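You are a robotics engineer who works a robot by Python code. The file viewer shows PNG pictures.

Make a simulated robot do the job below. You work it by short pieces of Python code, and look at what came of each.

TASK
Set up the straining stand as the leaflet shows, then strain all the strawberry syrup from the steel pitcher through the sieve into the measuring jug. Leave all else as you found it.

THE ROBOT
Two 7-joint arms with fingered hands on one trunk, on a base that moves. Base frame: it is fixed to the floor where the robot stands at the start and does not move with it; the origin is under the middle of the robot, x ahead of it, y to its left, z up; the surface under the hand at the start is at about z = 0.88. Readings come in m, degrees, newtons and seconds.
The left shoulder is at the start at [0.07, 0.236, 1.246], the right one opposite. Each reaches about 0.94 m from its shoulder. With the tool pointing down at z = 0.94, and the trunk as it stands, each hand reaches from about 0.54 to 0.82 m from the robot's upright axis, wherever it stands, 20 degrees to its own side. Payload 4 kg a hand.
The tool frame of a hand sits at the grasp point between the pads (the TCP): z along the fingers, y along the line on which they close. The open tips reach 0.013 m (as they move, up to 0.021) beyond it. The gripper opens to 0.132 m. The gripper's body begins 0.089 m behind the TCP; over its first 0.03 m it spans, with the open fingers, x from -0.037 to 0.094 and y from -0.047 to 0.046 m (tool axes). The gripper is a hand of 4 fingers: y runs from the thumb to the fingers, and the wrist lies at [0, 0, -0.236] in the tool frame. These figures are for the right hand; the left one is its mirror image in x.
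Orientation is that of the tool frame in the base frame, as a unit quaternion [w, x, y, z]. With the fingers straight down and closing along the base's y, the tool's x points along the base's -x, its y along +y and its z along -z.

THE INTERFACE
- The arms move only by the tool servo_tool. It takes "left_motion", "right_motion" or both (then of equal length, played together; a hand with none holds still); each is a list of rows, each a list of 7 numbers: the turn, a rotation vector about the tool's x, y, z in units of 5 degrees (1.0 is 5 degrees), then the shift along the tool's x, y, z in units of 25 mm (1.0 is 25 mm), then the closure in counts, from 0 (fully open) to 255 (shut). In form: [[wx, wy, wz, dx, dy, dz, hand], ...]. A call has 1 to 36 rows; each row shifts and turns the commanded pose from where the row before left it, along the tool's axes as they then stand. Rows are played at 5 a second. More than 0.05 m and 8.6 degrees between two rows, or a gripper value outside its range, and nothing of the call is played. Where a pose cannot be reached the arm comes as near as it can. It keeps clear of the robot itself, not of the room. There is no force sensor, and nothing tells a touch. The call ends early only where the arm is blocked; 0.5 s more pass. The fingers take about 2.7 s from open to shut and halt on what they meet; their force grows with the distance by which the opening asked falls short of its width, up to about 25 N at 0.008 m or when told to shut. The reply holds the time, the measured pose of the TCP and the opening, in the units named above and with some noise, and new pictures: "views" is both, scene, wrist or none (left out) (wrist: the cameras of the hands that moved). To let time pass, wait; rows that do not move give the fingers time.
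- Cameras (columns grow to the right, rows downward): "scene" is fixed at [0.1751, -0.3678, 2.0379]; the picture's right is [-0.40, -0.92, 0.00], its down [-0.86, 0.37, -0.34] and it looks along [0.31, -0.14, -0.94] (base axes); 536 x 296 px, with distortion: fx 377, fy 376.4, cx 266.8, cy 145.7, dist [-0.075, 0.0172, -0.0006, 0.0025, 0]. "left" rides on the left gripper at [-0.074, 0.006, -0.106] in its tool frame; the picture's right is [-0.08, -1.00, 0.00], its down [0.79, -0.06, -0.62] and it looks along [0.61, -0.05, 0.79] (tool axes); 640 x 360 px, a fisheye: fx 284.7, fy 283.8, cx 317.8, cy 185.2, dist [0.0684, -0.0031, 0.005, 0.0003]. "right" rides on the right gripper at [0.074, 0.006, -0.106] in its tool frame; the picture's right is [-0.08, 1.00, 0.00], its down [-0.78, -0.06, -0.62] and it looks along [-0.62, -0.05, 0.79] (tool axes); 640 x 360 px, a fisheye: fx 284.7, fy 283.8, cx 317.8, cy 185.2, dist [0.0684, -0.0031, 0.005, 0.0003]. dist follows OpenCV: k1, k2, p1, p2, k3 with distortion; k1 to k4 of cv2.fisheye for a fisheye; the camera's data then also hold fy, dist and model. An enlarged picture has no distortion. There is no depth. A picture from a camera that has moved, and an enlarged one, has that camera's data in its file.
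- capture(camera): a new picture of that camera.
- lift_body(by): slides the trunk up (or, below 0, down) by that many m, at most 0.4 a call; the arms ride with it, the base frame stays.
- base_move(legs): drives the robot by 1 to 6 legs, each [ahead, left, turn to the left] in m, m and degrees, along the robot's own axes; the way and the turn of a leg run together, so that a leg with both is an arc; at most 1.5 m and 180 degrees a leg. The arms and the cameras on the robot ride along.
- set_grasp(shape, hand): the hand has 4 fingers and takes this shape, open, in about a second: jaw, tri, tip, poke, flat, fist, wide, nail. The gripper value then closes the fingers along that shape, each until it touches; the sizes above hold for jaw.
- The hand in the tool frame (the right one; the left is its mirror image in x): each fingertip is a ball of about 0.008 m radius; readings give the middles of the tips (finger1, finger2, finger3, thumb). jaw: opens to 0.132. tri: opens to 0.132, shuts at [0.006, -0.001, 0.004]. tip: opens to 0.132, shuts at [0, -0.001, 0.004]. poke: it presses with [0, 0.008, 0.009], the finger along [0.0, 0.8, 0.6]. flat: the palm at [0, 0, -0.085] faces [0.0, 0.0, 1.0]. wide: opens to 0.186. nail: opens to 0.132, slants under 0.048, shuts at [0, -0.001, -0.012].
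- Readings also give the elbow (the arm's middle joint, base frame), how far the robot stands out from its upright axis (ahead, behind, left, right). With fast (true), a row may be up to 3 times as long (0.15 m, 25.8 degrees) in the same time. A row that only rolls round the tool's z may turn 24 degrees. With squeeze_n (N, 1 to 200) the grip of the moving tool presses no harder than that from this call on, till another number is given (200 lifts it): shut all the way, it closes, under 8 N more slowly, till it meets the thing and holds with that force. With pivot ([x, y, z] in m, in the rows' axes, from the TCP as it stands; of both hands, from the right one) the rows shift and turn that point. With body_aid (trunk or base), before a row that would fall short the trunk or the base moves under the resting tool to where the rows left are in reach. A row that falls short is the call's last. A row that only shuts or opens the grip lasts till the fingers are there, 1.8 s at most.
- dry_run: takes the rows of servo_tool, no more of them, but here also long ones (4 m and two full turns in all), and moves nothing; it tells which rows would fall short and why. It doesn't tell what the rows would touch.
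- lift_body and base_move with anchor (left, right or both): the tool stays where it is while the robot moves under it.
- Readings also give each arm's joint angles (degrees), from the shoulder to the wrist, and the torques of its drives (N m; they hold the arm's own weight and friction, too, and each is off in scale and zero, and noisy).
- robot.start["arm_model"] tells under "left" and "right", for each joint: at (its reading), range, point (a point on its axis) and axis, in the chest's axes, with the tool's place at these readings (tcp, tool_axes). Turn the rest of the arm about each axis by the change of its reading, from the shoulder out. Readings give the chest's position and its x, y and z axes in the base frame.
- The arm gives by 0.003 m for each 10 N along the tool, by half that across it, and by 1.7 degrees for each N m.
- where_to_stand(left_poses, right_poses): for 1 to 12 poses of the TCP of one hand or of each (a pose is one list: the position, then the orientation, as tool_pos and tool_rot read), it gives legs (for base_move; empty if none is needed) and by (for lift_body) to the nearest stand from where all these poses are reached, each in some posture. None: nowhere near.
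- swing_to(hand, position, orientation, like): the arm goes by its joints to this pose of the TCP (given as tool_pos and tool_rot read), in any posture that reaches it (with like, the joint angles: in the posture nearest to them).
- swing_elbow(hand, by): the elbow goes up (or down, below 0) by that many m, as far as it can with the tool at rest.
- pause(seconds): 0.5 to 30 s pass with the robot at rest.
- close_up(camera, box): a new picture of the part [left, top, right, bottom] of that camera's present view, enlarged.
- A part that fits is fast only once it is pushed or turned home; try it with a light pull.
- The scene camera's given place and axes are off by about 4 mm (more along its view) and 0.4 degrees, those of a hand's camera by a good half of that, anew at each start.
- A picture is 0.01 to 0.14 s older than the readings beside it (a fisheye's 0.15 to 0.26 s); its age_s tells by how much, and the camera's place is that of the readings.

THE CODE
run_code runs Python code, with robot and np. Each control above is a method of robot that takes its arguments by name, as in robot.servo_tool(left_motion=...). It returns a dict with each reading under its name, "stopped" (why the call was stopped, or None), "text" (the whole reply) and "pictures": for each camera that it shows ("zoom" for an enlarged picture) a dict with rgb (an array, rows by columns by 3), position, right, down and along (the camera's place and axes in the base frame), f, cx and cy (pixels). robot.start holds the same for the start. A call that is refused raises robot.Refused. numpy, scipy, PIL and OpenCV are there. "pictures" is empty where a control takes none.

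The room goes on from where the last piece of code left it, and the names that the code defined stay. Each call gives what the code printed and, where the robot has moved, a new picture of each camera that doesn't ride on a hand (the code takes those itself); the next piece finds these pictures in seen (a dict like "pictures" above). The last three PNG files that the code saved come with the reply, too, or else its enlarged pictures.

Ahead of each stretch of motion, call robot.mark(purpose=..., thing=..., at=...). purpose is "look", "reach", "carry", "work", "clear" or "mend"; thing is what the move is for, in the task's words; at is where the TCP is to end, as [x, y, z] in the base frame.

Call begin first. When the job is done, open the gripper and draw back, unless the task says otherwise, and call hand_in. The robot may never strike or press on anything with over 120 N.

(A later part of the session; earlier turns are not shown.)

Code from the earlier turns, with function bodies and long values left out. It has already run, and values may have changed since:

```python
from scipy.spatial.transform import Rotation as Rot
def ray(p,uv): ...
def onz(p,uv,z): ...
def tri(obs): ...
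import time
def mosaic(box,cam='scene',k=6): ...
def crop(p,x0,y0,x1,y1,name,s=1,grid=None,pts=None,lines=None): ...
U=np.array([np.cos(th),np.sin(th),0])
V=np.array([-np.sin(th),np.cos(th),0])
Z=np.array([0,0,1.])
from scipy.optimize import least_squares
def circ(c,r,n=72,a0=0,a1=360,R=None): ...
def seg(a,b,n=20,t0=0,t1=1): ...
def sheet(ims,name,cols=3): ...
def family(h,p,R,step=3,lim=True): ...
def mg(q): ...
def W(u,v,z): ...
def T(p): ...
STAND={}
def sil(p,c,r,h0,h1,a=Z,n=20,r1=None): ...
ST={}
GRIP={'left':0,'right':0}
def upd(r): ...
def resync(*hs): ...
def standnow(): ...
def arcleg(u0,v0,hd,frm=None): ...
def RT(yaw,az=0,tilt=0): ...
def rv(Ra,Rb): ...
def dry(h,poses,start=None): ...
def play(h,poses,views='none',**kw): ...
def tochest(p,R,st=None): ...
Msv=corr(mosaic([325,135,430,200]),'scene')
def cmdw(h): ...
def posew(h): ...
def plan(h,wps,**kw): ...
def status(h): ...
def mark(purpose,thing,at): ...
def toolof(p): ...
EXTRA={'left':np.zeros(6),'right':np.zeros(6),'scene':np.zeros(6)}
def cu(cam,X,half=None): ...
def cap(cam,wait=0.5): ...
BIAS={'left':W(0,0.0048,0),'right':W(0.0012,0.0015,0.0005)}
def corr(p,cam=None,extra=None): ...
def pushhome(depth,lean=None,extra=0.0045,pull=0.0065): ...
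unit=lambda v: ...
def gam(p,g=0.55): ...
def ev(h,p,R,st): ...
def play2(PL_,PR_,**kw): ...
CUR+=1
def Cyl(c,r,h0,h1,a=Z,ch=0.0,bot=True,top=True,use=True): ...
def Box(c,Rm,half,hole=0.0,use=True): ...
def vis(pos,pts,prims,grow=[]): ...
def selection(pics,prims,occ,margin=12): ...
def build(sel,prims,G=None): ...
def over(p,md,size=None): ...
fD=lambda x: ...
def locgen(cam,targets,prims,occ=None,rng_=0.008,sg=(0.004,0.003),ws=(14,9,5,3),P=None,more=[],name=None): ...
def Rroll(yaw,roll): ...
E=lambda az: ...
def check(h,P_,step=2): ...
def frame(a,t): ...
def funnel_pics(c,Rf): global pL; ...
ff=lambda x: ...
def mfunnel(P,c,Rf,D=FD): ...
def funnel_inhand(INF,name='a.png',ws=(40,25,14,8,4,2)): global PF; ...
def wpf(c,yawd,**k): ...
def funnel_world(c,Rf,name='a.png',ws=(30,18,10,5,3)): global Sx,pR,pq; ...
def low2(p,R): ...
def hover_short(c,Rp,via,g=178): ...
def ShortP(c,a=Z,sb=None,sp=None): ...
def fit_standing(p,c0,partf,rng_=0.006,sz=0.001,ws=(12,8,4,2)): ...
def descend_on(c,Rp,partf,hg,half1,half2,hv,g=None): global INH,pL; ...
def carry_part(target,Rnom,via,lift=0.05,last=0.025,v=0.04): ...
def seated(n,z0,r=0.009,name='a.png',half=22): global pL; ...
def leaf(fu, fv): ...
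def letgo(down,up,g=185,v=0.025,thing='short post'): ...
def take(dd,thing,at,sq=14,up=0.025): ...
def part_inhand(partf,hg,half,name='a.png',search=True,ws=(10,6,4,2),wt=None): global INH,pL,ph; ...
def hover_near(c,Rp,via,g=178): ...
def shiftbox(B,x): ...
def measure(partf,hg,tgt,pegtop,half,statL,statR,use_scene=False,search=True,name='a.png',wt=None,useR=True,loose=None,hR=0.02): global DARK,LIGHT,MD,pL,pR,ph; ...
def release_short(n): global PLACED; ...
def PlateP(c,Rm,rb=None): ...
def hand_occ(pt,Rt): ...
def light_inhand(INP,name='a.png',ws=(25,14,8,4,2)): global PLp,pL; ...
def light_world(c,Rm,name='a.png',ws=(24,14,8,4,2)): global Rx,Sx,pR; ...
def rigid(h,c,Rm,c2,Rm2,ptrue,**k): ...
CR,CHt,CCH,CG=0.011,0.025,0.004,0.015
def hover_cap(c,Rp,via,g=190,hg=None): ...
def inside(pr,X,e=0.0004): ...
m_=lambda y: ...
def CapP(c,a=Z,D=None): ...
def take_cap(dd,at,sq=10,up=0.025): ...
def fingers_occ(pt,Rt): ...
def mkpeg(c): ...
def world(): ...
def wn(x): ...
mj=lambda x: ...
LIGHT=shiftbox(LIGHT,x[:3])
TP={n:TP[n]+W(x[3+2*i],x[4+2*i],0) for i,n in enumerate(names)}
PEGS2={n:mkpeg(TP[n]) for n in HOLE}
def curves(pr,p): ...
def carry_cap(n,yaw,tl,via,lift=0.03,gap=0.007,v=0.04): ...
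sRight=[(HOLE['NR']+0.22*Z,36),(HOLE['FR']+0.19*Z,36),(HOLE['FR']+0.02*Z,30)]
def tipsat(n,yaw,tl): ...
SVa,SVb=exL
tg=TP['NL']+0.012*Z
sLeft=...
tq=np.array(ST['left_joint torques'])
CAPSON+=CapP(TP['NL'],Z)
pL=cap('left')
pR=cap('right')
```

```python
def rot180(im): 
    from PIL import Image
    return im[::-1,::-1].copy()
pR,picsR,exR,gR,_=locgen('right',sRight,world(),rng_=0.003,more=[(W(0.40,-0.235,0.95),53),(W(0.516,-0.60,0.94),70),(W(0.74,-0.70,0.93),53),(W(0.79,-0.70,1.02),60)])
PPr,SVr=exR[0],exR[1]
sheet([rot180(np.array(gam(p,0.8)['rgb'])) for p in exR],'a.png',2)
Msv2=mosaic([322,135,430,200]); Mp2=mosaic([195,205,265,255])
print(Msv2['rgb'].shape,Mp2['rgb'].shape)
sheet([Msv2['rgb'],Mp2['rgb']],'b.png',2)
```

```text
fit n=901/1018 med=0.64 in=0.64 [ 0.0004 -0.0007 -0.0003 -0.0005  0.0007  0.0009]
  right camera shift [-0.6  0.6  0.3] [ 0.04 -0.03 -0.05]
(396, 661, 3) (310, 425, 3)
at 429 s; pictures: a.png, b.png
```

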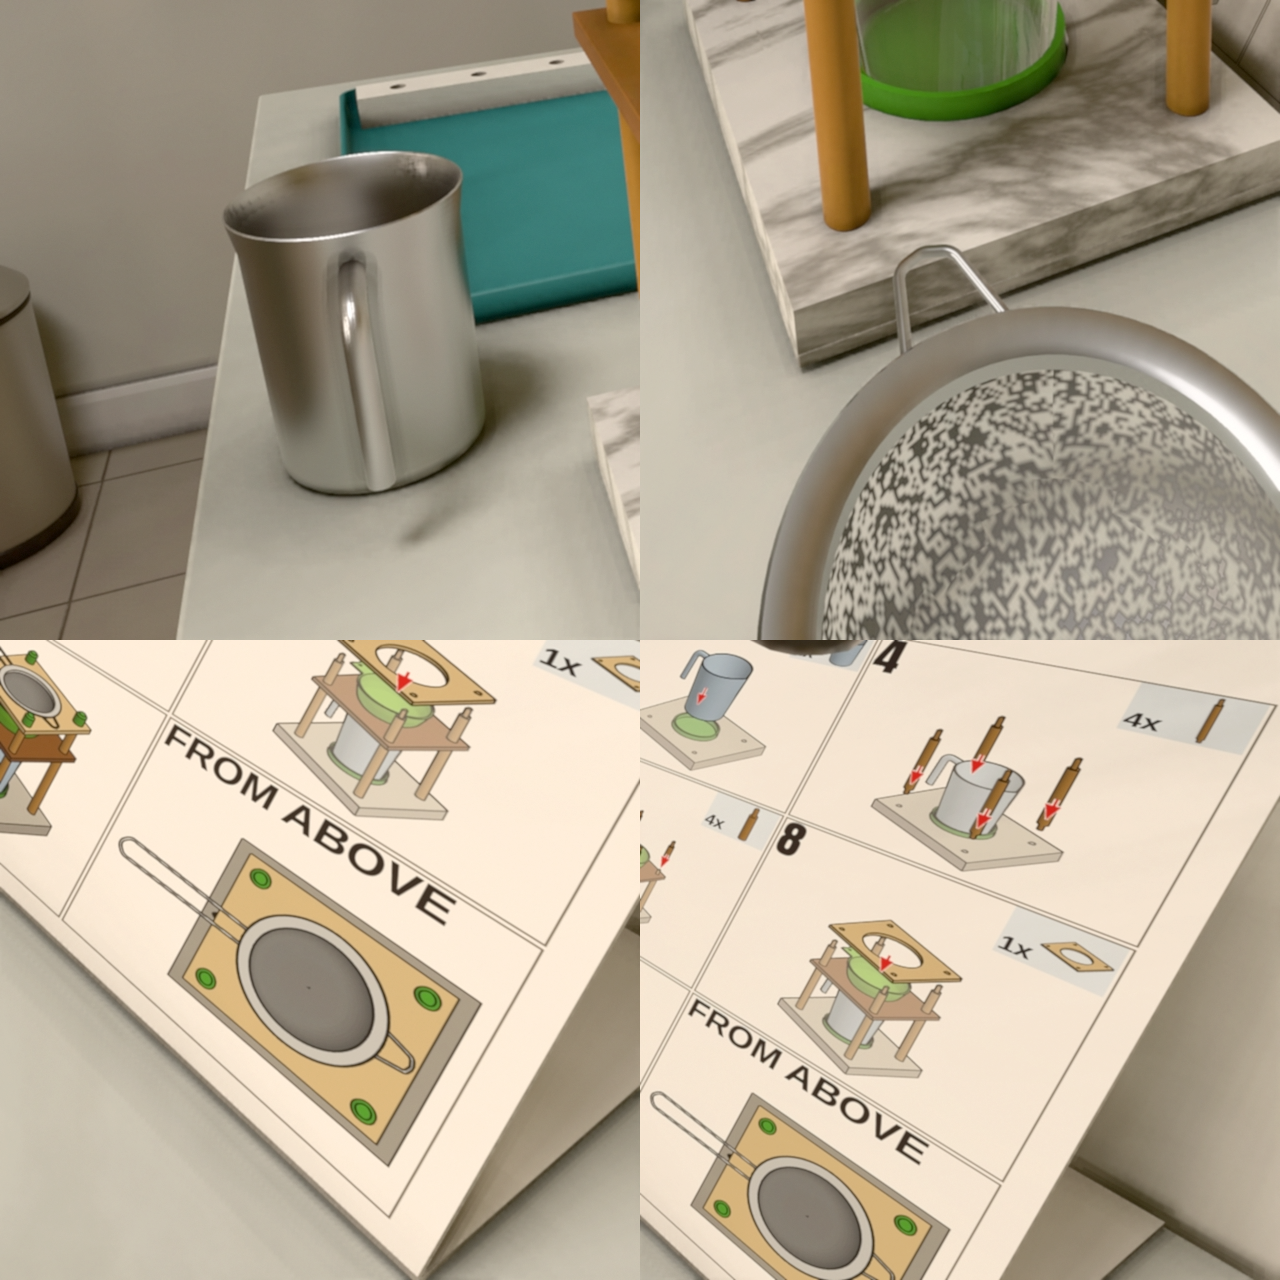

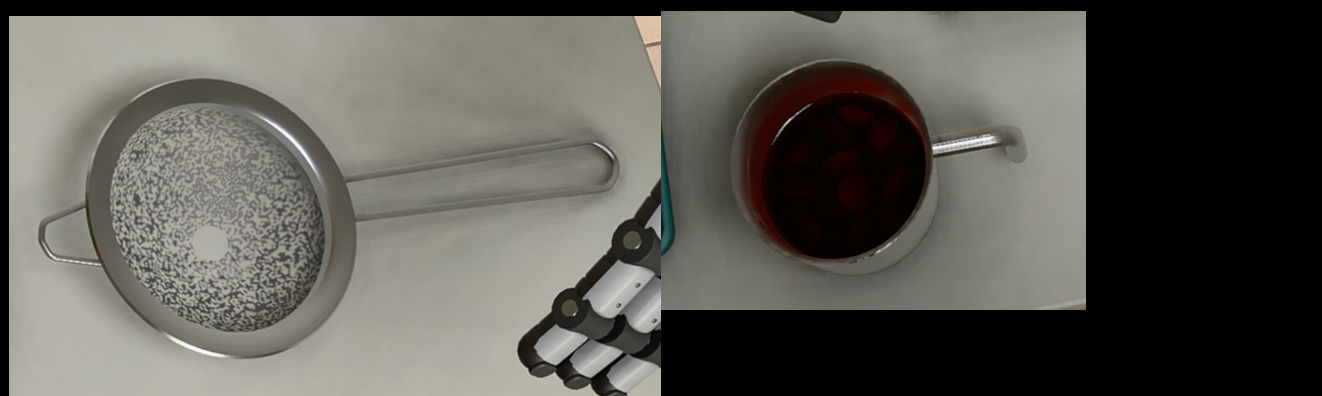

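```python
hk,e1=tri([(Msv2,(42,238)),(SVa,(1182-640,238)),(SVr,(639-(932-640),639-249))]); print('hook',T(hk).round(4),e1)
he,e2=tri([(Msv2,(615,166)),(SVa,(760-640,543)),(SVb,(1507-1280,470))]); print('end',T(he).round(4),e2)
# rim outline points
def ell(p,pts): return p,np.array(pts,float)
obs=[ell(Msv2,[(86,200),(200,79),(356,235),(240,358),(120,112),(300,120),(110,285),(325,322)]),
     ell(SVa,[(825-640,265),(930-640,166),(1060-640,212),(1165-640,318),(1090-640,509),(890-640,412),(1000-640,487)]),
     ell(SVr,[(639-(1040-640),639-307),(639-(760-640),639-620),(639-(830-640),639-420),(639-(1200-640),639-370),(639-(910-640),639-348)])]
def sv_frame(x):
    n=unit(Z+x[3]*U+x[4]*V); h=E(x[5]); h=unit(h-n*(h@n)); return np.array(x[:3]),np.stack([h,np.cross(n,h),n],1)
def res(x):
    c,R=sv_frame(np.r_[x[:5],-90]); out=[]
    for p,pts in obs:
        d=ray(p,pts); t=((c-p['position'])@R[:,2])/(d@R[:,2]); X=p['position']+d*t[:,None]; out+=list(np.linalg.norm(X-c,axis=1)-x[5])
    return np.array(out)*1000
s=least_squares(res,np.r_[W(0.516,-0.66,0.94),0,-0.2,0.068],x_scale=0.01); print(T(s.x[:3]).round(4),s.x[3:].round(4),res(s.x).round(1))
cS,RS=sv_frame(np.r_[s.x[:5],-90]); print('hook',((hk-cS)@RS).round(4),'end',((he-cS)@RS).round(4))
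```

```text
hook [ 0.5197 -0.5587  0.9531] [0.0046, 0.0018, 0.0049]
end [ 0.5216 -0.893   0.8714] [0.0074, 0.0035, 0.0041]
[ 0.5169 -0.6559  0.931 ] [-0.072  -0.2324  0.0738] [-2.1 -2.9  4.   1.8 -3.5 -0.3  0.5  3.8 -4.5 -3.   0.2  4.7  1.5  0.  -1.2  3.4 -4.1  0.4 -0.4  1.6]
hook [-0.0996  0.0044 -0.0007] end [ 0.2445  0.0004 -0.0048]
at 429 s; pictures: none, as the robot has not moved
```

```python
print(Msv2.keys(), Msv.keys())
print(Msv2['position'],Msv['position'],cu('scene',cS)['position'])
```

```text
dict_keys(['position', 'right', 'down', 'along', 'f', 'cx', 'cy', 'rgb']) dict_keys(['position', 'right', 'down', 'along', 'f', 'cx', 'cy', 'rgb', 'cam', 'nomR', 'nomp'])
[ 0.1751 -0.3678  2.0379] [ 0.1763 -0.3652  2.0364] [ 0.1776 -0.3667  2.0352]
at 429 s; pictures: 1675_zoom.png
```

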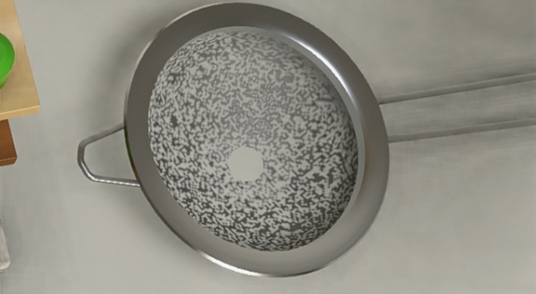

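```python
for p in (Msv2,Mp2): p['extra']=np.zeros(6); corr(p,'scene')
hk,e1=tri([(Msv2,(42,238)),(SVa,(1182-640,238)),(SVr,(639-(932-640),639-249))]); print('hook',T(hk).round(4),e1)
he,e2=tri([(Msv2,(615,166)),(SVa,(760-640,543)),(SVb,(1507-1280,470))]); print('end',T(he).round(4),e2)
s=least_squares(res,np.r_[W(0.516,-0.66,0.94),0,-0.2,0.068],x_scale=0.01); print(T(s.x[:3]).round(4),s.x[3:].round(4),res(s.x).round(1))
cS,RS=sv_frame(np.r_[s.x[:5],-90]); print('hook',((hk-cS)@RS).round(4),'end',((he-cS)@RS).round(4))
def svcurves(c,R,Ro,Ri,zi,L,w0,w1,zh=0):
    P=lambda q:c+np.asarray(q,float)@R.T
    return dict(o=circ(c,Ro,90,R=R),i=circ(c+zi*R[:,2],Ri,90,R=R),wa=P(seg([Ro+0.004,w0,zh],[L-0.015,w1,zh],30)),wb=P(seg([Ro+0.004,-w0,zh],[L-0.015,-w1,zh],30)))
cv_=svcurves(cS,RS,s.x[5],0.059,0,0.24,0.011,0.015)
sheet([crop(p,0,0,p['rgb'].shape[1],p['rgb'].shape[0],None,1,lines=list(cv_.values()),pts=np.array([hk,he])) for p in (Msv2,SVa,SVr,SVb)],'a.png',2)
```

```text
hook [ 0.5225 -0.5566  0.9522] [0.0011, 0.0031, 0.0026]
end [ 0.5225 -0.8813  0.8824] [0.0012, 0.0008, 0.0012]
[ 0.5215 -0.6526  0.9324] [-0.0241 -0.1984  0.073 ] [-0.   1.5 -0.5  0.2  0.6  0.3  1.5 -0.5 -0.4  0.8 -0.9 -1.   0.8  0.8 -0.8  1.1 -0.9  0.4 -3.4  0.3]
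hook [-0.098   0.0015  0.0007] end [ 0.234  -0.0002 -0.0046]
at 429 s; pictures: a.png
```

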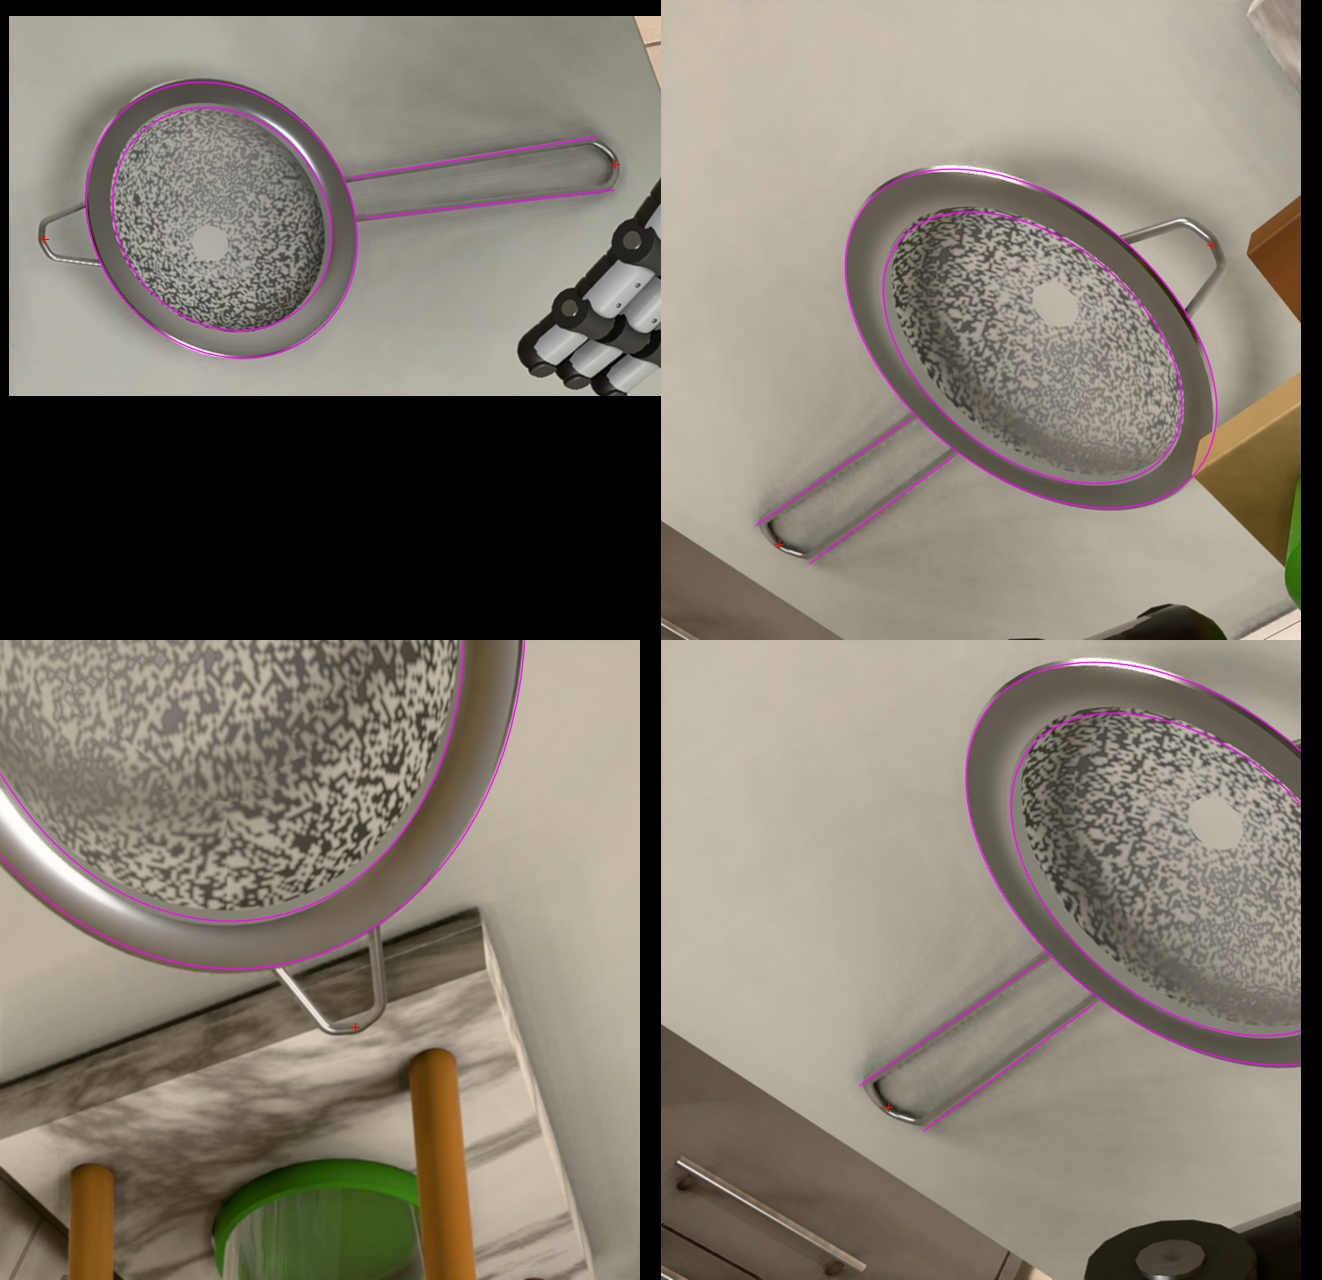

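```python
print(robot.start['arm_model']['right']['range'])
st=standnow(); print(st)
for y0 in (-90,90):
    print('pick yaw',y0)
    for tl_az,tl in ((0,0),(-90,12),(90,12),(0,10),(180,10)):
        print(' az',tl_az,tl,' pick',ev('right',W(0.522,-0.79,0.905),RT(y0,tl_az,tl),st),' mid',ev('right',W(0.55,-0.55,1.22),RT(y0+90,tl_az+90,tl),st),' place',ev('right',W(0.5924,-0.255,1.16),RT(y0+180,tl_az+180,tl),st))
```

```text
[[-66.0, 170.0], [-23.0, 147.0], [-147.0, 147.0], [2.0, 144.0], [-84.0, 84.0], [-115.0, 115.0], [-172.0, 172.0]]
[  0.0217  -0.3248 -10.3      1.4517]
pick yaw -90
 az 0 0  pick 29/275/ 108  mid 18/ 87/  62  place   --  
 az -90 12  pick 25/276/ 116  mid 23/136/  68  place 10/ 65/ -29
 az 90 12  pick 31/281/ 101  mid 13/ 46/  51  place   --  
 az 0 10  pick 36/306/ 107  mid 22/ 89/  57  place   --  
 az 180 10  pick 21/260/ 104  mid 16/ 89/  63  place  4/101/ -23
pick yaw 90
 az 0 0  pick 29/275/ -71  mid 18/ 87/-118  place   --  
 az -90 12  pick 25/276/ -64  mid 23/136/-112  place 10/ 65/ 150
 az 90 12  pick 31/281/ -79  mid 13/ 46/-128  place   --  
 az 0 10  pick 36/306/ -73  mid 22/ 89/-122  place   --  
 az 180 10  pick 21/260/ -76  mid 16/ 89/-116  place  4/101/ 156
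at 429 s; pictures: none, as the robot has not moved
```

```python
rimS=np.array([(733,165),(838,60),(932,150),(828,264),(765,90),(900,85),(755,225),(905,230)],float)-[661,0]
rimR=639-np.array([(223,215),(290,241),(400,222),(463,175),(390,152),(300,166)],float)
botR=639-np.array([(290,478),(340,494),(420,481),(470,450)],float)
def res(x):
    out=[]
    for p,pts in ((Mp2,rimS),(PPr,rimR)):
        X=onz(p,pts,x[2]); out+=list(np.linalg.norm(X[:,:2]-x[:2],axis=1)-x[3])
    return np.array(out)*1000
s=least_squares(res,np.r_[W(0.40,-0.225,1.0),0.044],x_scale=0.01); print(T(s.x[:3]).round(4),s.x[3].round(4),res(s.x).round(1))
cP=s.x[:3].copy(); rP=s.x[3]; X=onz(PPr,botR,0.882); print('bottom r',np.linalg.norm((X-cP)[:,:2],axis=1).round(4))
hb,e=tri([(Mp2,(1018-661,152)),(PPr,(639-380,639-482))]); print('handle tip',T(hb).round(4),e)
ht,e=tri([(Mp2,(1000-661,137)),(PPr,(639-352,639-325))]); print('handle bend',T(ht).round(4),e)
hr,e=tri([(Mp2,(933-661,150)),(PPr,(639-351,639-268))]); print('handle root',T(hr).round(4),e)
foot=np.r_[cP[:2],0.88]
def pl(p): return [circ(cP,rP),circ(foot+0.002*Z,0.040)]+sil(p,foot,0.040,0,cP[2]-0.88)
sheet([crop(gam(p,0.6),0,0,p['rgb'].shape[1],p['rgb'].shape[0],None,k,lines=pl(p)) for p,k in ((Mp2,2),(PPr,1))],'a.png',2)
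```

```text
[ 0.4072 -0.2254  0.9956] 0.0455 [-0.2 -0.4 -0.7  0.2 -0.4 -0.9 -1.1  0.1 -0.2  0.2  1.3  0.8  0.2  1.1]
bottom r [0.0407 0.0407 0.0425 0.0417]
handle tip [ 0.4064 -0.3071  0.91  ] [0.0002, 0.0002]
handle bend [ 0.406  -0.3008  0.9724] [0.0004, 0.0004]
handle root [ 0.406  -0.2696  0.9811] [0.0009, 0.0009]
at 429 s; pictures: a.png
```

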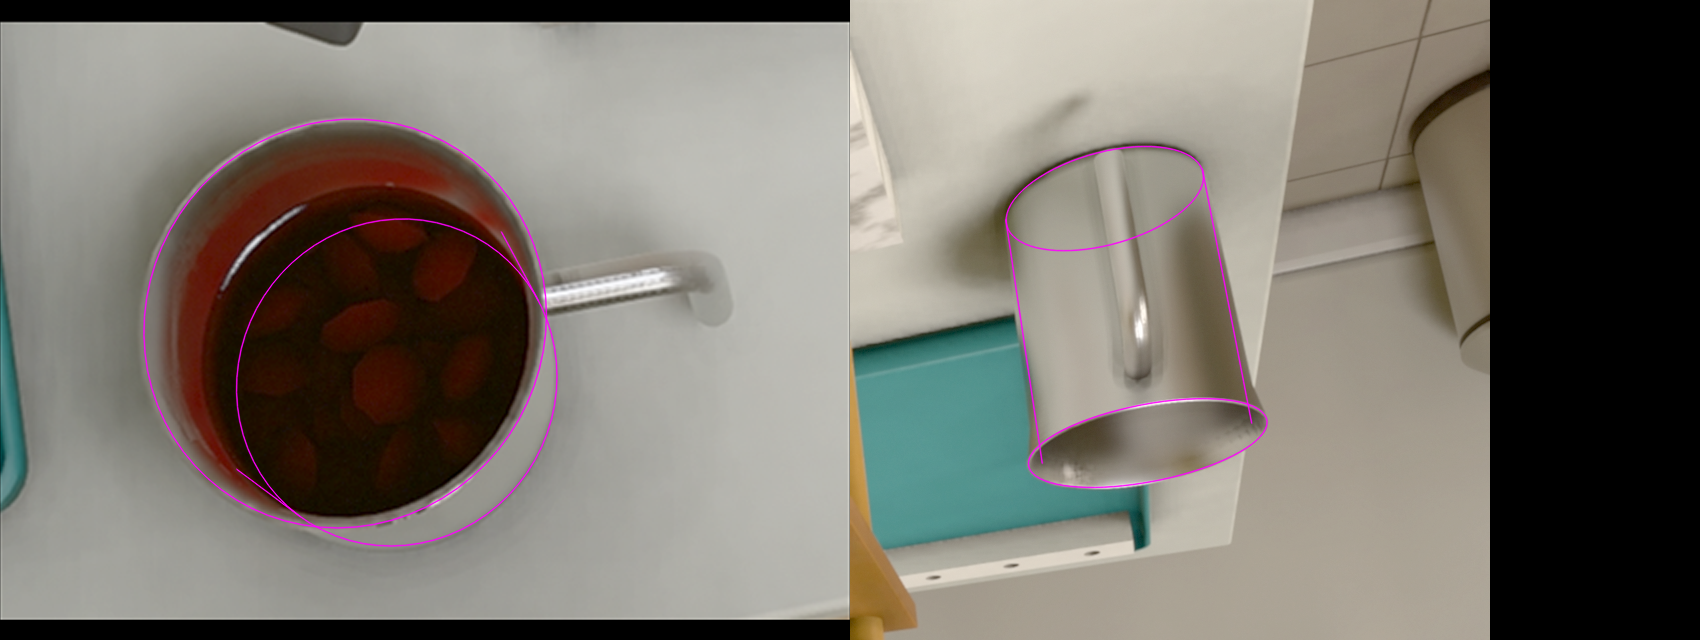

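```python
for z in (0.92,0.93,0.94,0.95,0.96):
    X=onz(Mp2,np.array([(400,187),(300,196),(207,335),(500,235)])/2,z); print(z,np.linalg.norm((X-cP)[:,:2],axis=1).round(4))
pk=W(0.522,-0.79,0.905); pl_=W(0.5924,-0.255,1.157)
import itertools
for h in ('right','left'):
  for y0 in (-90,):
    print(h,y0)
    for v0,hd in itertools.product((-0.6,-0.45,-0.325,-0.15),(-25,-10,5)):
        s_=np.array([0.022,v0,hd,1.455])
        print('  v',v0,'hd',hd,'pick',ev(h,pk,RT(y0,90,11.5),s_),'mid',ev(h,W(0.56,-0.55,1.22),RT(y0+90,0,5),s_),'above',ev(h,pl_+0.06*Z,RT(y0+180,0,0),s_),'place',ev(h,pl_,RT(y0+180,0,0),s_))
```

```text
0.92 [0.0419 0.0448 0.0425 0.0413]
0.93 [0.0404 0.0428 0.0409 0.0408]
0.94 [0.039  0.0408 0.0393 0.0404]
0.95 [0.0376 0.0388 0.0377 0.0401]
0.96 [0.0362 0.0369 0.0362 0.0398]
right -90
  v -0.6 hd -25 pick 23/279/ 120 mid   --   above   --   place   --  
  v -0.6 hd -10 pick 32/279/ 134 mid  8/ 98/  75 above   --   place   --  
  v -0.6 hd 5 pick 34/264/ 137 mid 24/ 98/  93 above   --   place   --  
  v -0.45 hd -25 pick 29/282/ 110 mid 10/ 98/  59 above   --   place   --  
  v -0.45 hd -10 pick 32/280/ 117 mid 24/ 98/  77 above   --   place   --  
  v -0.45 hd 5 pick 35/279/ 119 mid 20/ 98/  83 above   --   place   --  
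  v -0.325 hd -25 pick 10/295/ 105 mid 23/ 98/  56 above   --   place   --  
  v -0.325 hd -10 pick 31/280/ 101 mid 21/ 98/  63 above   --   place   --  
  v -0.325 hd 5 pick 35/280/ 104 mid 13/ 98/  66 above 20/ 50/  -7 place 20/ 81/  -7
  v -0.15 hd -25 pick   --   mid 19/ 98/  33 above   --   place   --  
  v -0.15 hd -10 pick   --   mid 16/ 98/  38 above 21/ 50/ -23 place 22/ 78/ -23
  v -0.15 hd 5 pick  9/302/ 102 mid  7/ 98/  38 above 19/ 51/ -16 place 20/ 69/ -16
left -90
  v -0.6 hd -25 pick  5/245/ 165 mid 13/ 98/ -86 above   --   place   --  
  v -0.6 hd -10 pick   --   mid 21/ 98/ -91 above  6/ 50/ -47 place 10/ 54/ -47
  v -0.6 hd 5 pick   --   mid 24/ 98/ -97 above 14/ 50/ -49 place 15/ 64/ -47
  v -0.45 hd -25 pick   --   mid 20/ 98/ -76 above  2/ 50/ -25 place  7/ 53/ -25
  v -0.45 hd -10 pick   --   mid 23/ 98/ -83 above 14/ 51/ -25 place 16/ 61/ -25
  v -0.45 hd 5 pick   --   mid  7/ 98/-103 above 18/ 50/ -29 place 20/ 69/ -29
  v -0.325 hd -25 pick   --   mid 21/ 98/ -76 above 10/ 50/  -8 place 13/ 58/  -8
  v -0.325 hd -10 pick   --   mid  5/ 98/ -97 above 18/ 51/ -11 place 20/ 68/ -11
  v -0.325 hd 5 pick   --   mid   --   above 21/ 50/ -17 place 21/ 78/ -17
  v -0.15 hd -25 pick   --   mid   --   above 19/ 51/   5 place 19/ 72/   5
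  v -0.15 hd -10 pick   --   mid   --   above 21/ 51/  -2 place 21/ 82/  -2
  v -0.15 hd 5 pick   --   mid   --   above   --   place   --
at 429 s; pictures: none, as the robot has not moved
```

```python
print({k:ST[k] for k in ST if 'out' in k or 'stands' in k or 'behind' in k})
def Rside(h,az,pitch=0,roll=0):
    """hand from the side: z along azimuth az, pitched down; camera on top; roll about the level axis (positive: top goes to the left)"""
    z=np.cos(np.radians(pitch))*E(az)-np.sin(np.radians(pitch))*Z; up=np.cos(np.radians(pitch))*Z+np.sin(np.radians(pitch))*E(az)
    x=up if h=='right' else -up; R=np.stack([x,np.cross(z,x),z],1)
    return Rot.from_rotvec(-np.radians(roll)*E(az)).as_matrix()@R
gpP=W(0.407,-0.2254,0.94)
def pourpose(h,az,pitch,tilt,lipz,back=0.02,hgp=0.0556):
    R=Rside(h,az,pitch,tilt); d=E(az+90); t=np.radians(tilt); ax=np.sin(t)*d+np.cos(t)*Z; rad=np.cos(t)*d-np.sin(t)*Z
    lip=np.r_[LIGHT['c'][:2],lipz]-back*d; return lip-0.0455*rad-hgp*ax,R
for h in ('right','left'):
  for u0,v0,hd,cz in itertools.product((0.022,-0.10,-0.2),(-0.325,),(5,20,-15),(1.455,1.3)):
    s_=np.array([u0,v0,hd,cz]); print(h,s_,'pick',ev(h,gpP,Rside(h,0,10),s_),' 55:',ev(h,*pourpose(h,0,10,55,1.235),s_),' 130:',ev(h,*pourpose(h,0,10,130,1.19),s_))
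```

```text
{'stands out': [0.629, 0.288, 0.47, 0.633], "left joints allow a turn about the tool's z of": [250.0, -100.0], "right joints allow a turn about the tool's z of": [220.0, -130.0]}
right [ 0.022 -0.325  5.     1.455] pick   --    55:   --    130:   --  
right [ 0.022 -0.325  5.     1.3  ] pick   --    55:   --    130:   --  
right [ 0.022 -0.325 20.     1.455] pick   --    55:   --    130:   --  
right [ 0.022 -0.325 20.     1.3  ] pick   --    55:   --    130:   --  
right [  0.022  -0.325 -15.      1.455] pick   --    55:  0/311/  32  130:   --  
right [  0.022  -0.325 -15.      1.3  ] pick   --    55:  5/311/ -88  130:   --  
right [-0.1   -0.325  5.     1.455] pick   --    55:  7/311/  48  130:  0/323/ -31
right [-0.1   -0.325  5.     1.3  ] pick   --    55:  7/311/-113  130:  4/323/ -58
right [-0.1   -0.325 20.     1.455] pick   --    55:   --    130:   --  
right [-0.1   -0.325 20.     1.3  ] pick   --    55:   --    130:   --  
right [ -0.1    -0.325 -15.      1.455] pick   --    55: 33/311/  53  130: 22/323/ -23
right [ -0.1    -0.325 -15.      1.3  ] pick   --    55: 27/311/  32  130: 23/323/ -40
right [-0.2   -0.325  5.     1.455] pick   --    55: 37/311/  89  130: 25/323/ -19
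right [-0.2   -0.325  5.     1.3  ] pick   --    55: 12/311/-158  130: 32/323/ -41
right [-0.2   -0.325 20.     1.455] pick   --    55: 24/311/  72  130:  7/323/ -16
right [-0.2   -0.325 20.     1.3  ] pick   --    55:   --    130: 16/323/ -38
right [ -0.2    -0.325 -15.      1.455] pick   --    55: 34/311/ 111  130: 22/323/  24
right [ -0.2    -0.325 -15.      1.3  ] pick  7/647/ 123  55: 36/311/  98  130: 29/323/  26
left [ 0.022 -0.325  5.     1.455] pick   --    55:  1/311/ 143  130:   --  
left [ 0.022 -0.325  5.     1.3  ] pick   --    55:   --    130:   --  
left [ 0.022 -0.325 20.     1.455] pick   --    55:  1/311/ 159  130: 10/323/-128
left [ 0.022 -0.325 20.     1.3  ] pick   --    55:   --    130:  5/323/-142
left [  0.022  -0.325 -15.      1.455] pick   --    55:   --    130:   --  
left [  0.022  -0.325 -15.      1.3  ] pick   --    55:   --    130:   --  
left [-0.1   -0.325  5.     1.455] pick   --    55:  9/311/ 161  130: 20/323/-113
left [-0.1   -0.325  5.     1.3  ] pick   --    55:  8/311/ -47  130: 22/323/-115
left [-0.1   -0.325 20.     1.455] pick  8/634/ 144  55:   --    130:  4/323/ -95
left [-0.1   -0.325 20.     1.3  ] pick  4/647/ 110  55:   --    130:  8/323/ -83
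left [ -0.1    -0.325 -15.      1.455] pick   --    55: 12/311/ 149  130:  7/323/-131
left [ -0.1    -0.325 -15.      1.3  ] pick   --    55: 12/311/  -2  130: 13/323/-158
left [-0.2   -0.325  5.     1.455] pick 15/647/ 150  55:  9/311/-130  130: 15/323/ -70
left [-0.2   -0.325  5.     1.3  ] pick 10/647/ 119  55: 14/311/-125  130: 22/323/ -59
left [-0.2   -0.325 20.     1.455] pick 17/647/ 155  55:   --    130:   --  
left [-0.2   -0.325 20.     1.3  ] pick 29/647/ 123  55:   --    130:  0/323/ -55
left [ -0.2    -0.325 -15.      1.455] pick   --    55: 14/311/ 158  130: 30/323/-119
left [ -0.2    -0.325 -15.      1.3  ] pick   --    55: 30/311/ -55  130: 33/323/-134
at 429 s; pictures: none, as the robot has not moved
```

```python
def margins(Q):
    m=mg(Q); m[:,3]=np.minimum(144-Q[:,3],(Q[:,3]-15)); return m.min(1)
def dp(h,poses,st,q0=None,jump=28,step=3):
    prev=None; hist=[]
    for p,R in poses:
        Q=family(h,*tochest(p,R,st),step=step)
        if len(Q)==0: return -9,len(hist)
        m=margins(Q)
        if prev is None:
            sc=m.copy(); bk=None
            if q0 is not None: sc=np.where(np.abs(Q-q0).max(1)<jump,sc,-99)
        else:
            D=np.abs(Q[:,None]-prev[0][None]).max(-1); S=np.where(D<jump,prev[1][None]-1e-3*D,-99); bk=S.argmax(1); sc=np.minimum(m,S.max(1))+1e-3*m
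        if sc.max()<-50: return -8,len(hist)
        prev=(Q,sc); hist.append((Q,bk))
    k=prev[1].argmax(); best=prev[1][k]; path=[]
    for Q,bk in hist[::-1]:
        path.append(Q[k]); k=bk[k] if bk is not None else k
    return best,np.array(path[::-1])
def lerp(A,B,n): return [(A[0]+(B[0]-A[0])*t,A[1]@Rot.from_rotvec(rv(A[1],B[1])*t).as_matrix()) for t in np.linspace(0,1,n+1)[1:]]
def pourpath(h,azg,azp,pitch):
    A=(gpP-0.08*E(azg),Rside(h,azg,pitch)); G=(gpP,A[1]); Up=(gpP+0.3*Z,A[1]); S=pourpose(h,azp,pitch,20,1.275)
    return [A,G]+lerp(G,Up,4)+lerp(Up,S,4)+[pourpose(h,azp,pitch,t,z) for t,z in ((38,1.255),(55,1.235),(72,1.215),(90,1.2),(105,1.19),(120,1.19),(135,1.19))]
t0=time.time(); out=[]
for h in ('right',):
  for u0,v0,hd,cz in itertools.product((-0.1,-0.2),(-0.325,-0.15,0.0),(5,-15,-35),(1.42,1.25)):
    s_=np.array([u0,v0,hd,cz]); b,pa=dp(h,pourpath(h,0,0,10),s_,step=4); out.append((b,h,s_,pa))
print(time.time()-t0)
for b,h,s_,pa in sorted(out,key=lambda o:-o[0])[:10]: print(round(b,1),h,s_,pa if b<-5 else (pa[1].round(0),pa[-1].round(0)))
```

```text
0.8662576675415039
24.4 right [ -0.2   -0.15 -15.     1.42] (array([ 27.,   6., -88.,  67.,  54., -22., 128.]), array([  75.,   23., -105.,   74.,   41.,  -42.,   28.]))
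24.4 right [ -0.2    0.   -35.     1.25] (array([ 43.,  15., -82.,  93.,  26., -33., 132.]), array([  99.,    3., -117.,   52.,   14.,  -23.,   68.]))
23.1 right [ -0.2    0.   -15.     1.42] (array([ 17.,  22., -63.,  79.,  36., -10., 124.]), array([ 71.,  35., -95.,  70.,  33., -24.,  32.]))
20.2 right [ -0.1    0.   -35.     1.42] (array([ 27.,  18., -89.,  81.,  40., -12., 128.]), array([  77.,   19., -108.,   73.,   35.,  -26.,   36.]))
20.0 right [ -0.1   -0.15 -35.     1.42] (array([ 18.,   1., -91.,  73.,  48., -13., 116.]), array([  83.,    4., -120.,   79.,   43.,  -47.,   36.]))
18.0 right [ -0.2    0.   -15.     1.25] (array([ 38.,  37., -80., 108.,  43., -39., 128.]), array([ 84.,  41., -86.,  81.,  12., -31.,  36.]))
16.6 right [ -0.2   -0.15 -35.     1.25] (array([ 46.,  -3., -98.,  85.,  44., -43., 128.]), array([ 103.,   -6., -116.,   61.,    7.,  -39.,   72.]))
16.0 right [-0.2  -0.15  5.    1.42] (array([ -1.,  11., -43.,  85.,  46.,  -7., 104.]), array([ 34.,  43., -48.,  96.,  41., -32.,  -8.]))
15.1 right [ -0.1   -0.15 -15.     1.42] (array([  3.,  10., -68.,  86.,  50.,  -8., 104.]), array([ 44.,  30., -68.,  99.,  45., -33., -12.]))
12.9 right [ -0.2   -0.15 -15.     1.25] (array([ 30.,  12., -78.,  99.,  56., -39., 104.]), array([ 92.,  28., -98.,  86.,  16., -50.,  40.]))
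at 429 s; pictures: none, as the robot has not moved
```

```python
print(STAND, BIAS, EXTRA)
print(arcleg(0.02,-0.325,5))
```

```text
{1: array([-0.0025,  0.0001, -0.0018]), 2: array([-0.0025,  0.0005,  0.0003]), 3: array([-0.0025,  0.0013, -0.0009]), 4: array([-0.0019, -0.0027, -0.0007]), 5: array([-0.0019, -0.0027, -0.0007])} {'left': array([0.001 , 0.0047, 0.    ]), 'right': array([0.0015, 0.0012, 0.0005])} {'left': array([0., 0., 0., 0., 0., 0.]), 'right': array([0., 0., 0., 0., 0., 0.]), 'scene': array([0., 0., 0., 0., 0., 0.])}
[-0.0017342086872098948, -0.00023844984608564467, 15.3]
at 429 s; pictures: none, as the robot has not moved
```

```python
mark('reach','sieve',W(0.522,-0.792,0.902))
r=upd(robot.base_move(legs=[[0,0,15.3]],anchor='right')); resync(); CUR+=1; STAND[CUR]=STAND[CUR-1].copy()
for k in EXTRA: EXTRA[k]=np.zeros(6)
print(r['text'][:300]); status('left'); status('right'); print(standnow())
pR,picsR,exR,gR,ims=locgen('right',sRight,world(),rng_=0.012,sg=(0.008,0.01),name='a.png')
pt,Rt=toolof(pR); print('right tool true',T(pt),'read',T(posew('right')[0]))
```

```text
time: 431.9
left_tool_pos: [0.4436, -0.278, 1.2096]
left_tool_rot: [0.023, 0.968, -0.229, 0.104]
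left_opening: 0.0376
left_shape: tip
left_fingertips: [[-0.0228, 0.1024, -0.0116], [0.0001, 0.026, 0.0046], [0.023, 0.1026, -0.0133], [0.0008, -0.0273, 0.0032]]
left_joint angles: [115.9, 32.9, -108.2, 1
left t=431.9 T [ 0.4911 -0.181   1.2096] err mm [0. 0. 0.] deg [0. 0. 0.] open 0.0376 q [115.9, 32.9, -108.2, 123.3, -70.8, 4.4, 70.2] chest z 1.4529 stopped None
right t=431.9 T [ 0.4781 -0.7196  1.175 ] err mm [0. 0. 0.] deg [0. 0. 0.] open 0.1857 q [126.7, 100.1, -122.6, 108.3, -74.4, 25.2, -52.8] chest z 1.4529 stopped None
[ 0.0239 -0.3279  5.3     1.4529]
  fit n=893/1012 med=0.63 in=0.64 [ 0.0005 -0.0017 -0.0007  0.0008  0.0004  0.0031]
  right camera shift [-0.9  1.6  0.7] [-0.04 -0.03 -0.18]
right tool true [ 0.4787 -0.7151  1.1767] read [ 0.4781 -0.7196  1.175 ]
at 432 s; pictures: scene, a.png
```

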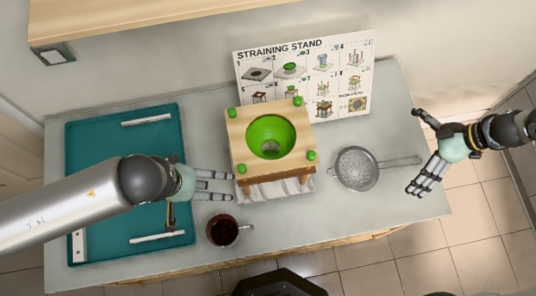

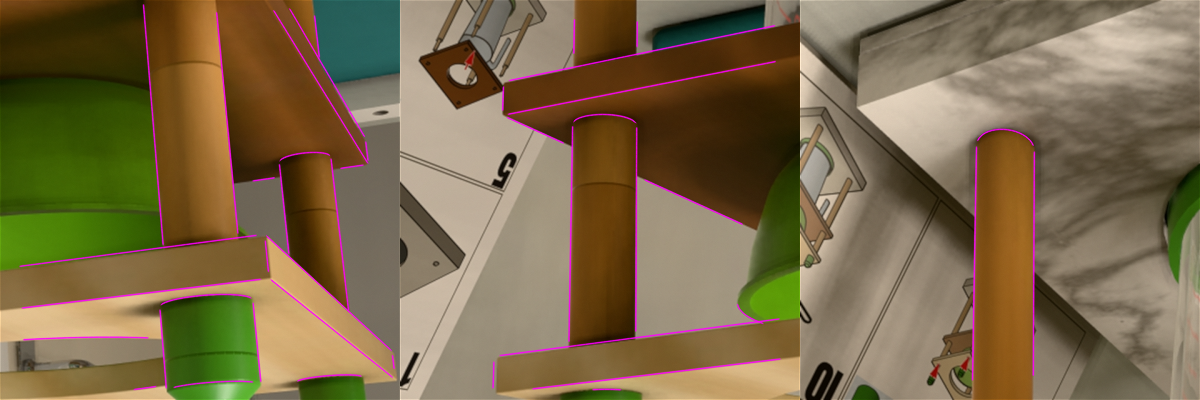

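```python
st=standnow()
hS=unit(he-cS); hS=unit(hS-RS[:,2]*(hS@RS[:,2])); RS=np.stack([hS,np.cross(RS[:,2],hS),RS[:,2]],1)
SG=0.142
Rpick=np.stack([-RS[:,0],RS[:,1],-RS[:,2]],1); print(np.linalg.det(Rpick), np.degrees(rv(Rpick,RT(-90,90,11.5))).round(1))
TIPJ=np.array([0,-0.001,0.0045])
wire=cS+SG*RS[:,0]-0.003*RS[:,2]; gpS=wire-Rpick@TIPJ; print(T(gpS))
RLo=RT(118,298,36); pLo=W(0.47,-0.11,1.19); print(ev('left',pLo,RLo,st), ev('right',gpS,Rpick,st))
PL_=plan('left',[dict(p=pLo,R=RLo,g=0,v=0.02,w=4)])
PR_=plan('right',[dict(p=W(0.49,-0.775,1.11),R=RT(5,60,18),b=0.05,w=8.3,g=60),dict(p=W(0.515,-0.79,1.02),R=RT(-55,80,12),b=0.04,w=8.3,g=130),dict(p=gpS+0.055*RS[:,2],R=Rpick,b=0.02,w=8,g=165),dict(p=gpS+0.03*RS[:,2],v=0.02)],g0=0)
print(len(PL_),len(PR_)); check('right',PR_); dry('right',PR_); dry('left',PL_);
```

```text
1.0 [1.4 0.3 0.2]
[ 0.523  -0.7922  0.9063]
16/250/ -11 36/281/ 104
16 23
[(-5, None), (-5, None), (-5, None), (-5, None), (-5, None), (-5, None), (-5, None), (10, 201), (25, 206), (26, 219), (31, 241), (32, 257), (32, 257)]
every row is in reach
every row is in reach
at 432 s; pictures: scene
```

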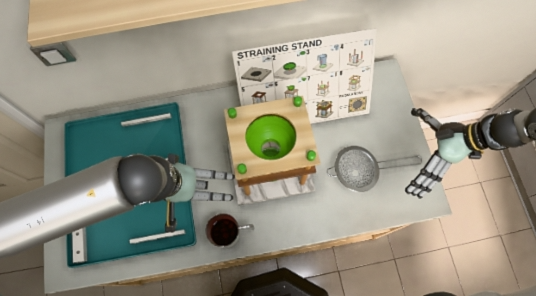

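```python
mark('reach','sieve',gpS)
upd(robot.set_grasp(shape='jaw',hand='right')); GRIP['right']=0
play2(PL_,PR_)
print(ST['right_fingertips'])
pR=cap('right'); pL=cap('left',0); pt,Rt=toolof(pR)
pw_=cu('right',wire,110)
def handle_lines(c,R,s0=0.077,s1=0.222,zh=-0.003):
    w=lambda s:0.0100+(s-0.075)*0.0215
    return [c+seg([s0,k*w(s0),zh],[s1,k*w(s1),zh],30)@R.T for k in (1,-1)]
sheet([crop(gam(pR,0.9),0,0,640,360,None,1),crop(gam(pL,0.9),0,0,640,360,None,1),crop(gam(pw_,0.9),0,0,640,640,None,1,lines=handle_lines(cS,RS),pts=np.array([wire,he]))],'a.png',2)
```

```text
left t=438.5 T [ 0.4705 -0.1104  1.1908] err mm [ 0.5 -0.4  0.8] deg [0.09 0.15 0.03] open 0.1313 q [109.8, 72.3, -113.9, 129.8, -46.9, 7.5, -8.0] chest z 1.4499 stopped None
right t=438.5 T [ 0.5226 -0.7983  0.9362] err mm [ 0.3 -0.3  0.5] deg [0.1  0.04 0.02] open 0.0469 q [81.6, 70.7, -119.4, 79.7, -48.0, 13.9, 106.5] chest z 1.4499 stopped None
[[0.0228, 0.0307, 0.0046], [-0.0005, 0.0321, 0.0048], [-0.0236, 0.0313, 0.0049], [-0.0002, -0.0331, 0.0022]]
at 439 s; pictures: scene, a.png
```

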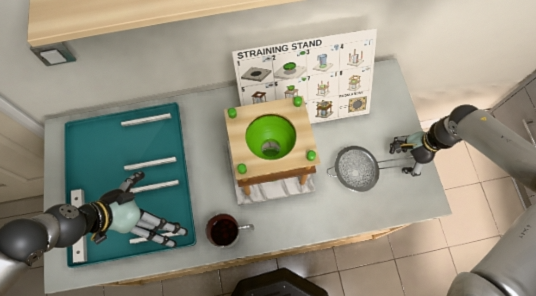

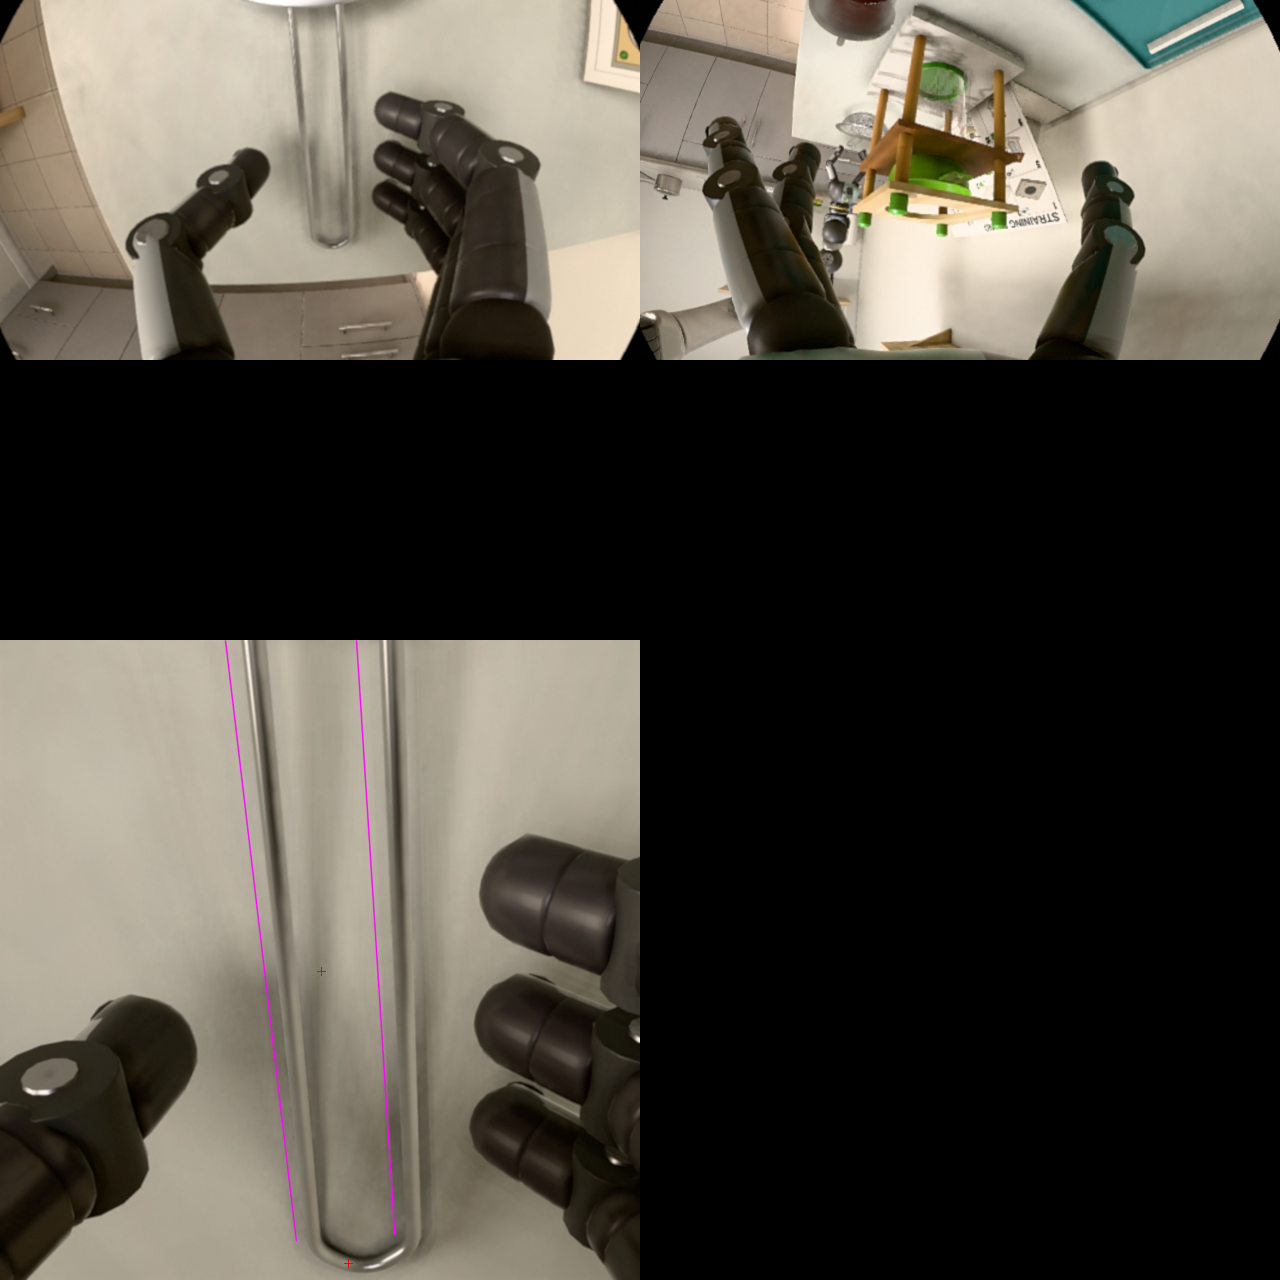

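```python
pw1=cu('right',cS+0.085*RS[:,0],60); pw2=cu('right',he-0.01*RS[:,0],54)
def G(p,k=1,g=0.9): return crop(gam(p,g),0,0,p['rgb'].shape[1],p['rgb'].shape[0],None,k,grid=50 if k==1 else 20)
sheet([G(pw1),G(pw2),crop(gam(Msv2,0.7),330,120,490,260,None,4,grid=20),crop(gam(Msv2,0.7),490,100,650,240,None,4,grid=20)],'a.png',2)
```

```text
at 439 s; pictures: a.png
```

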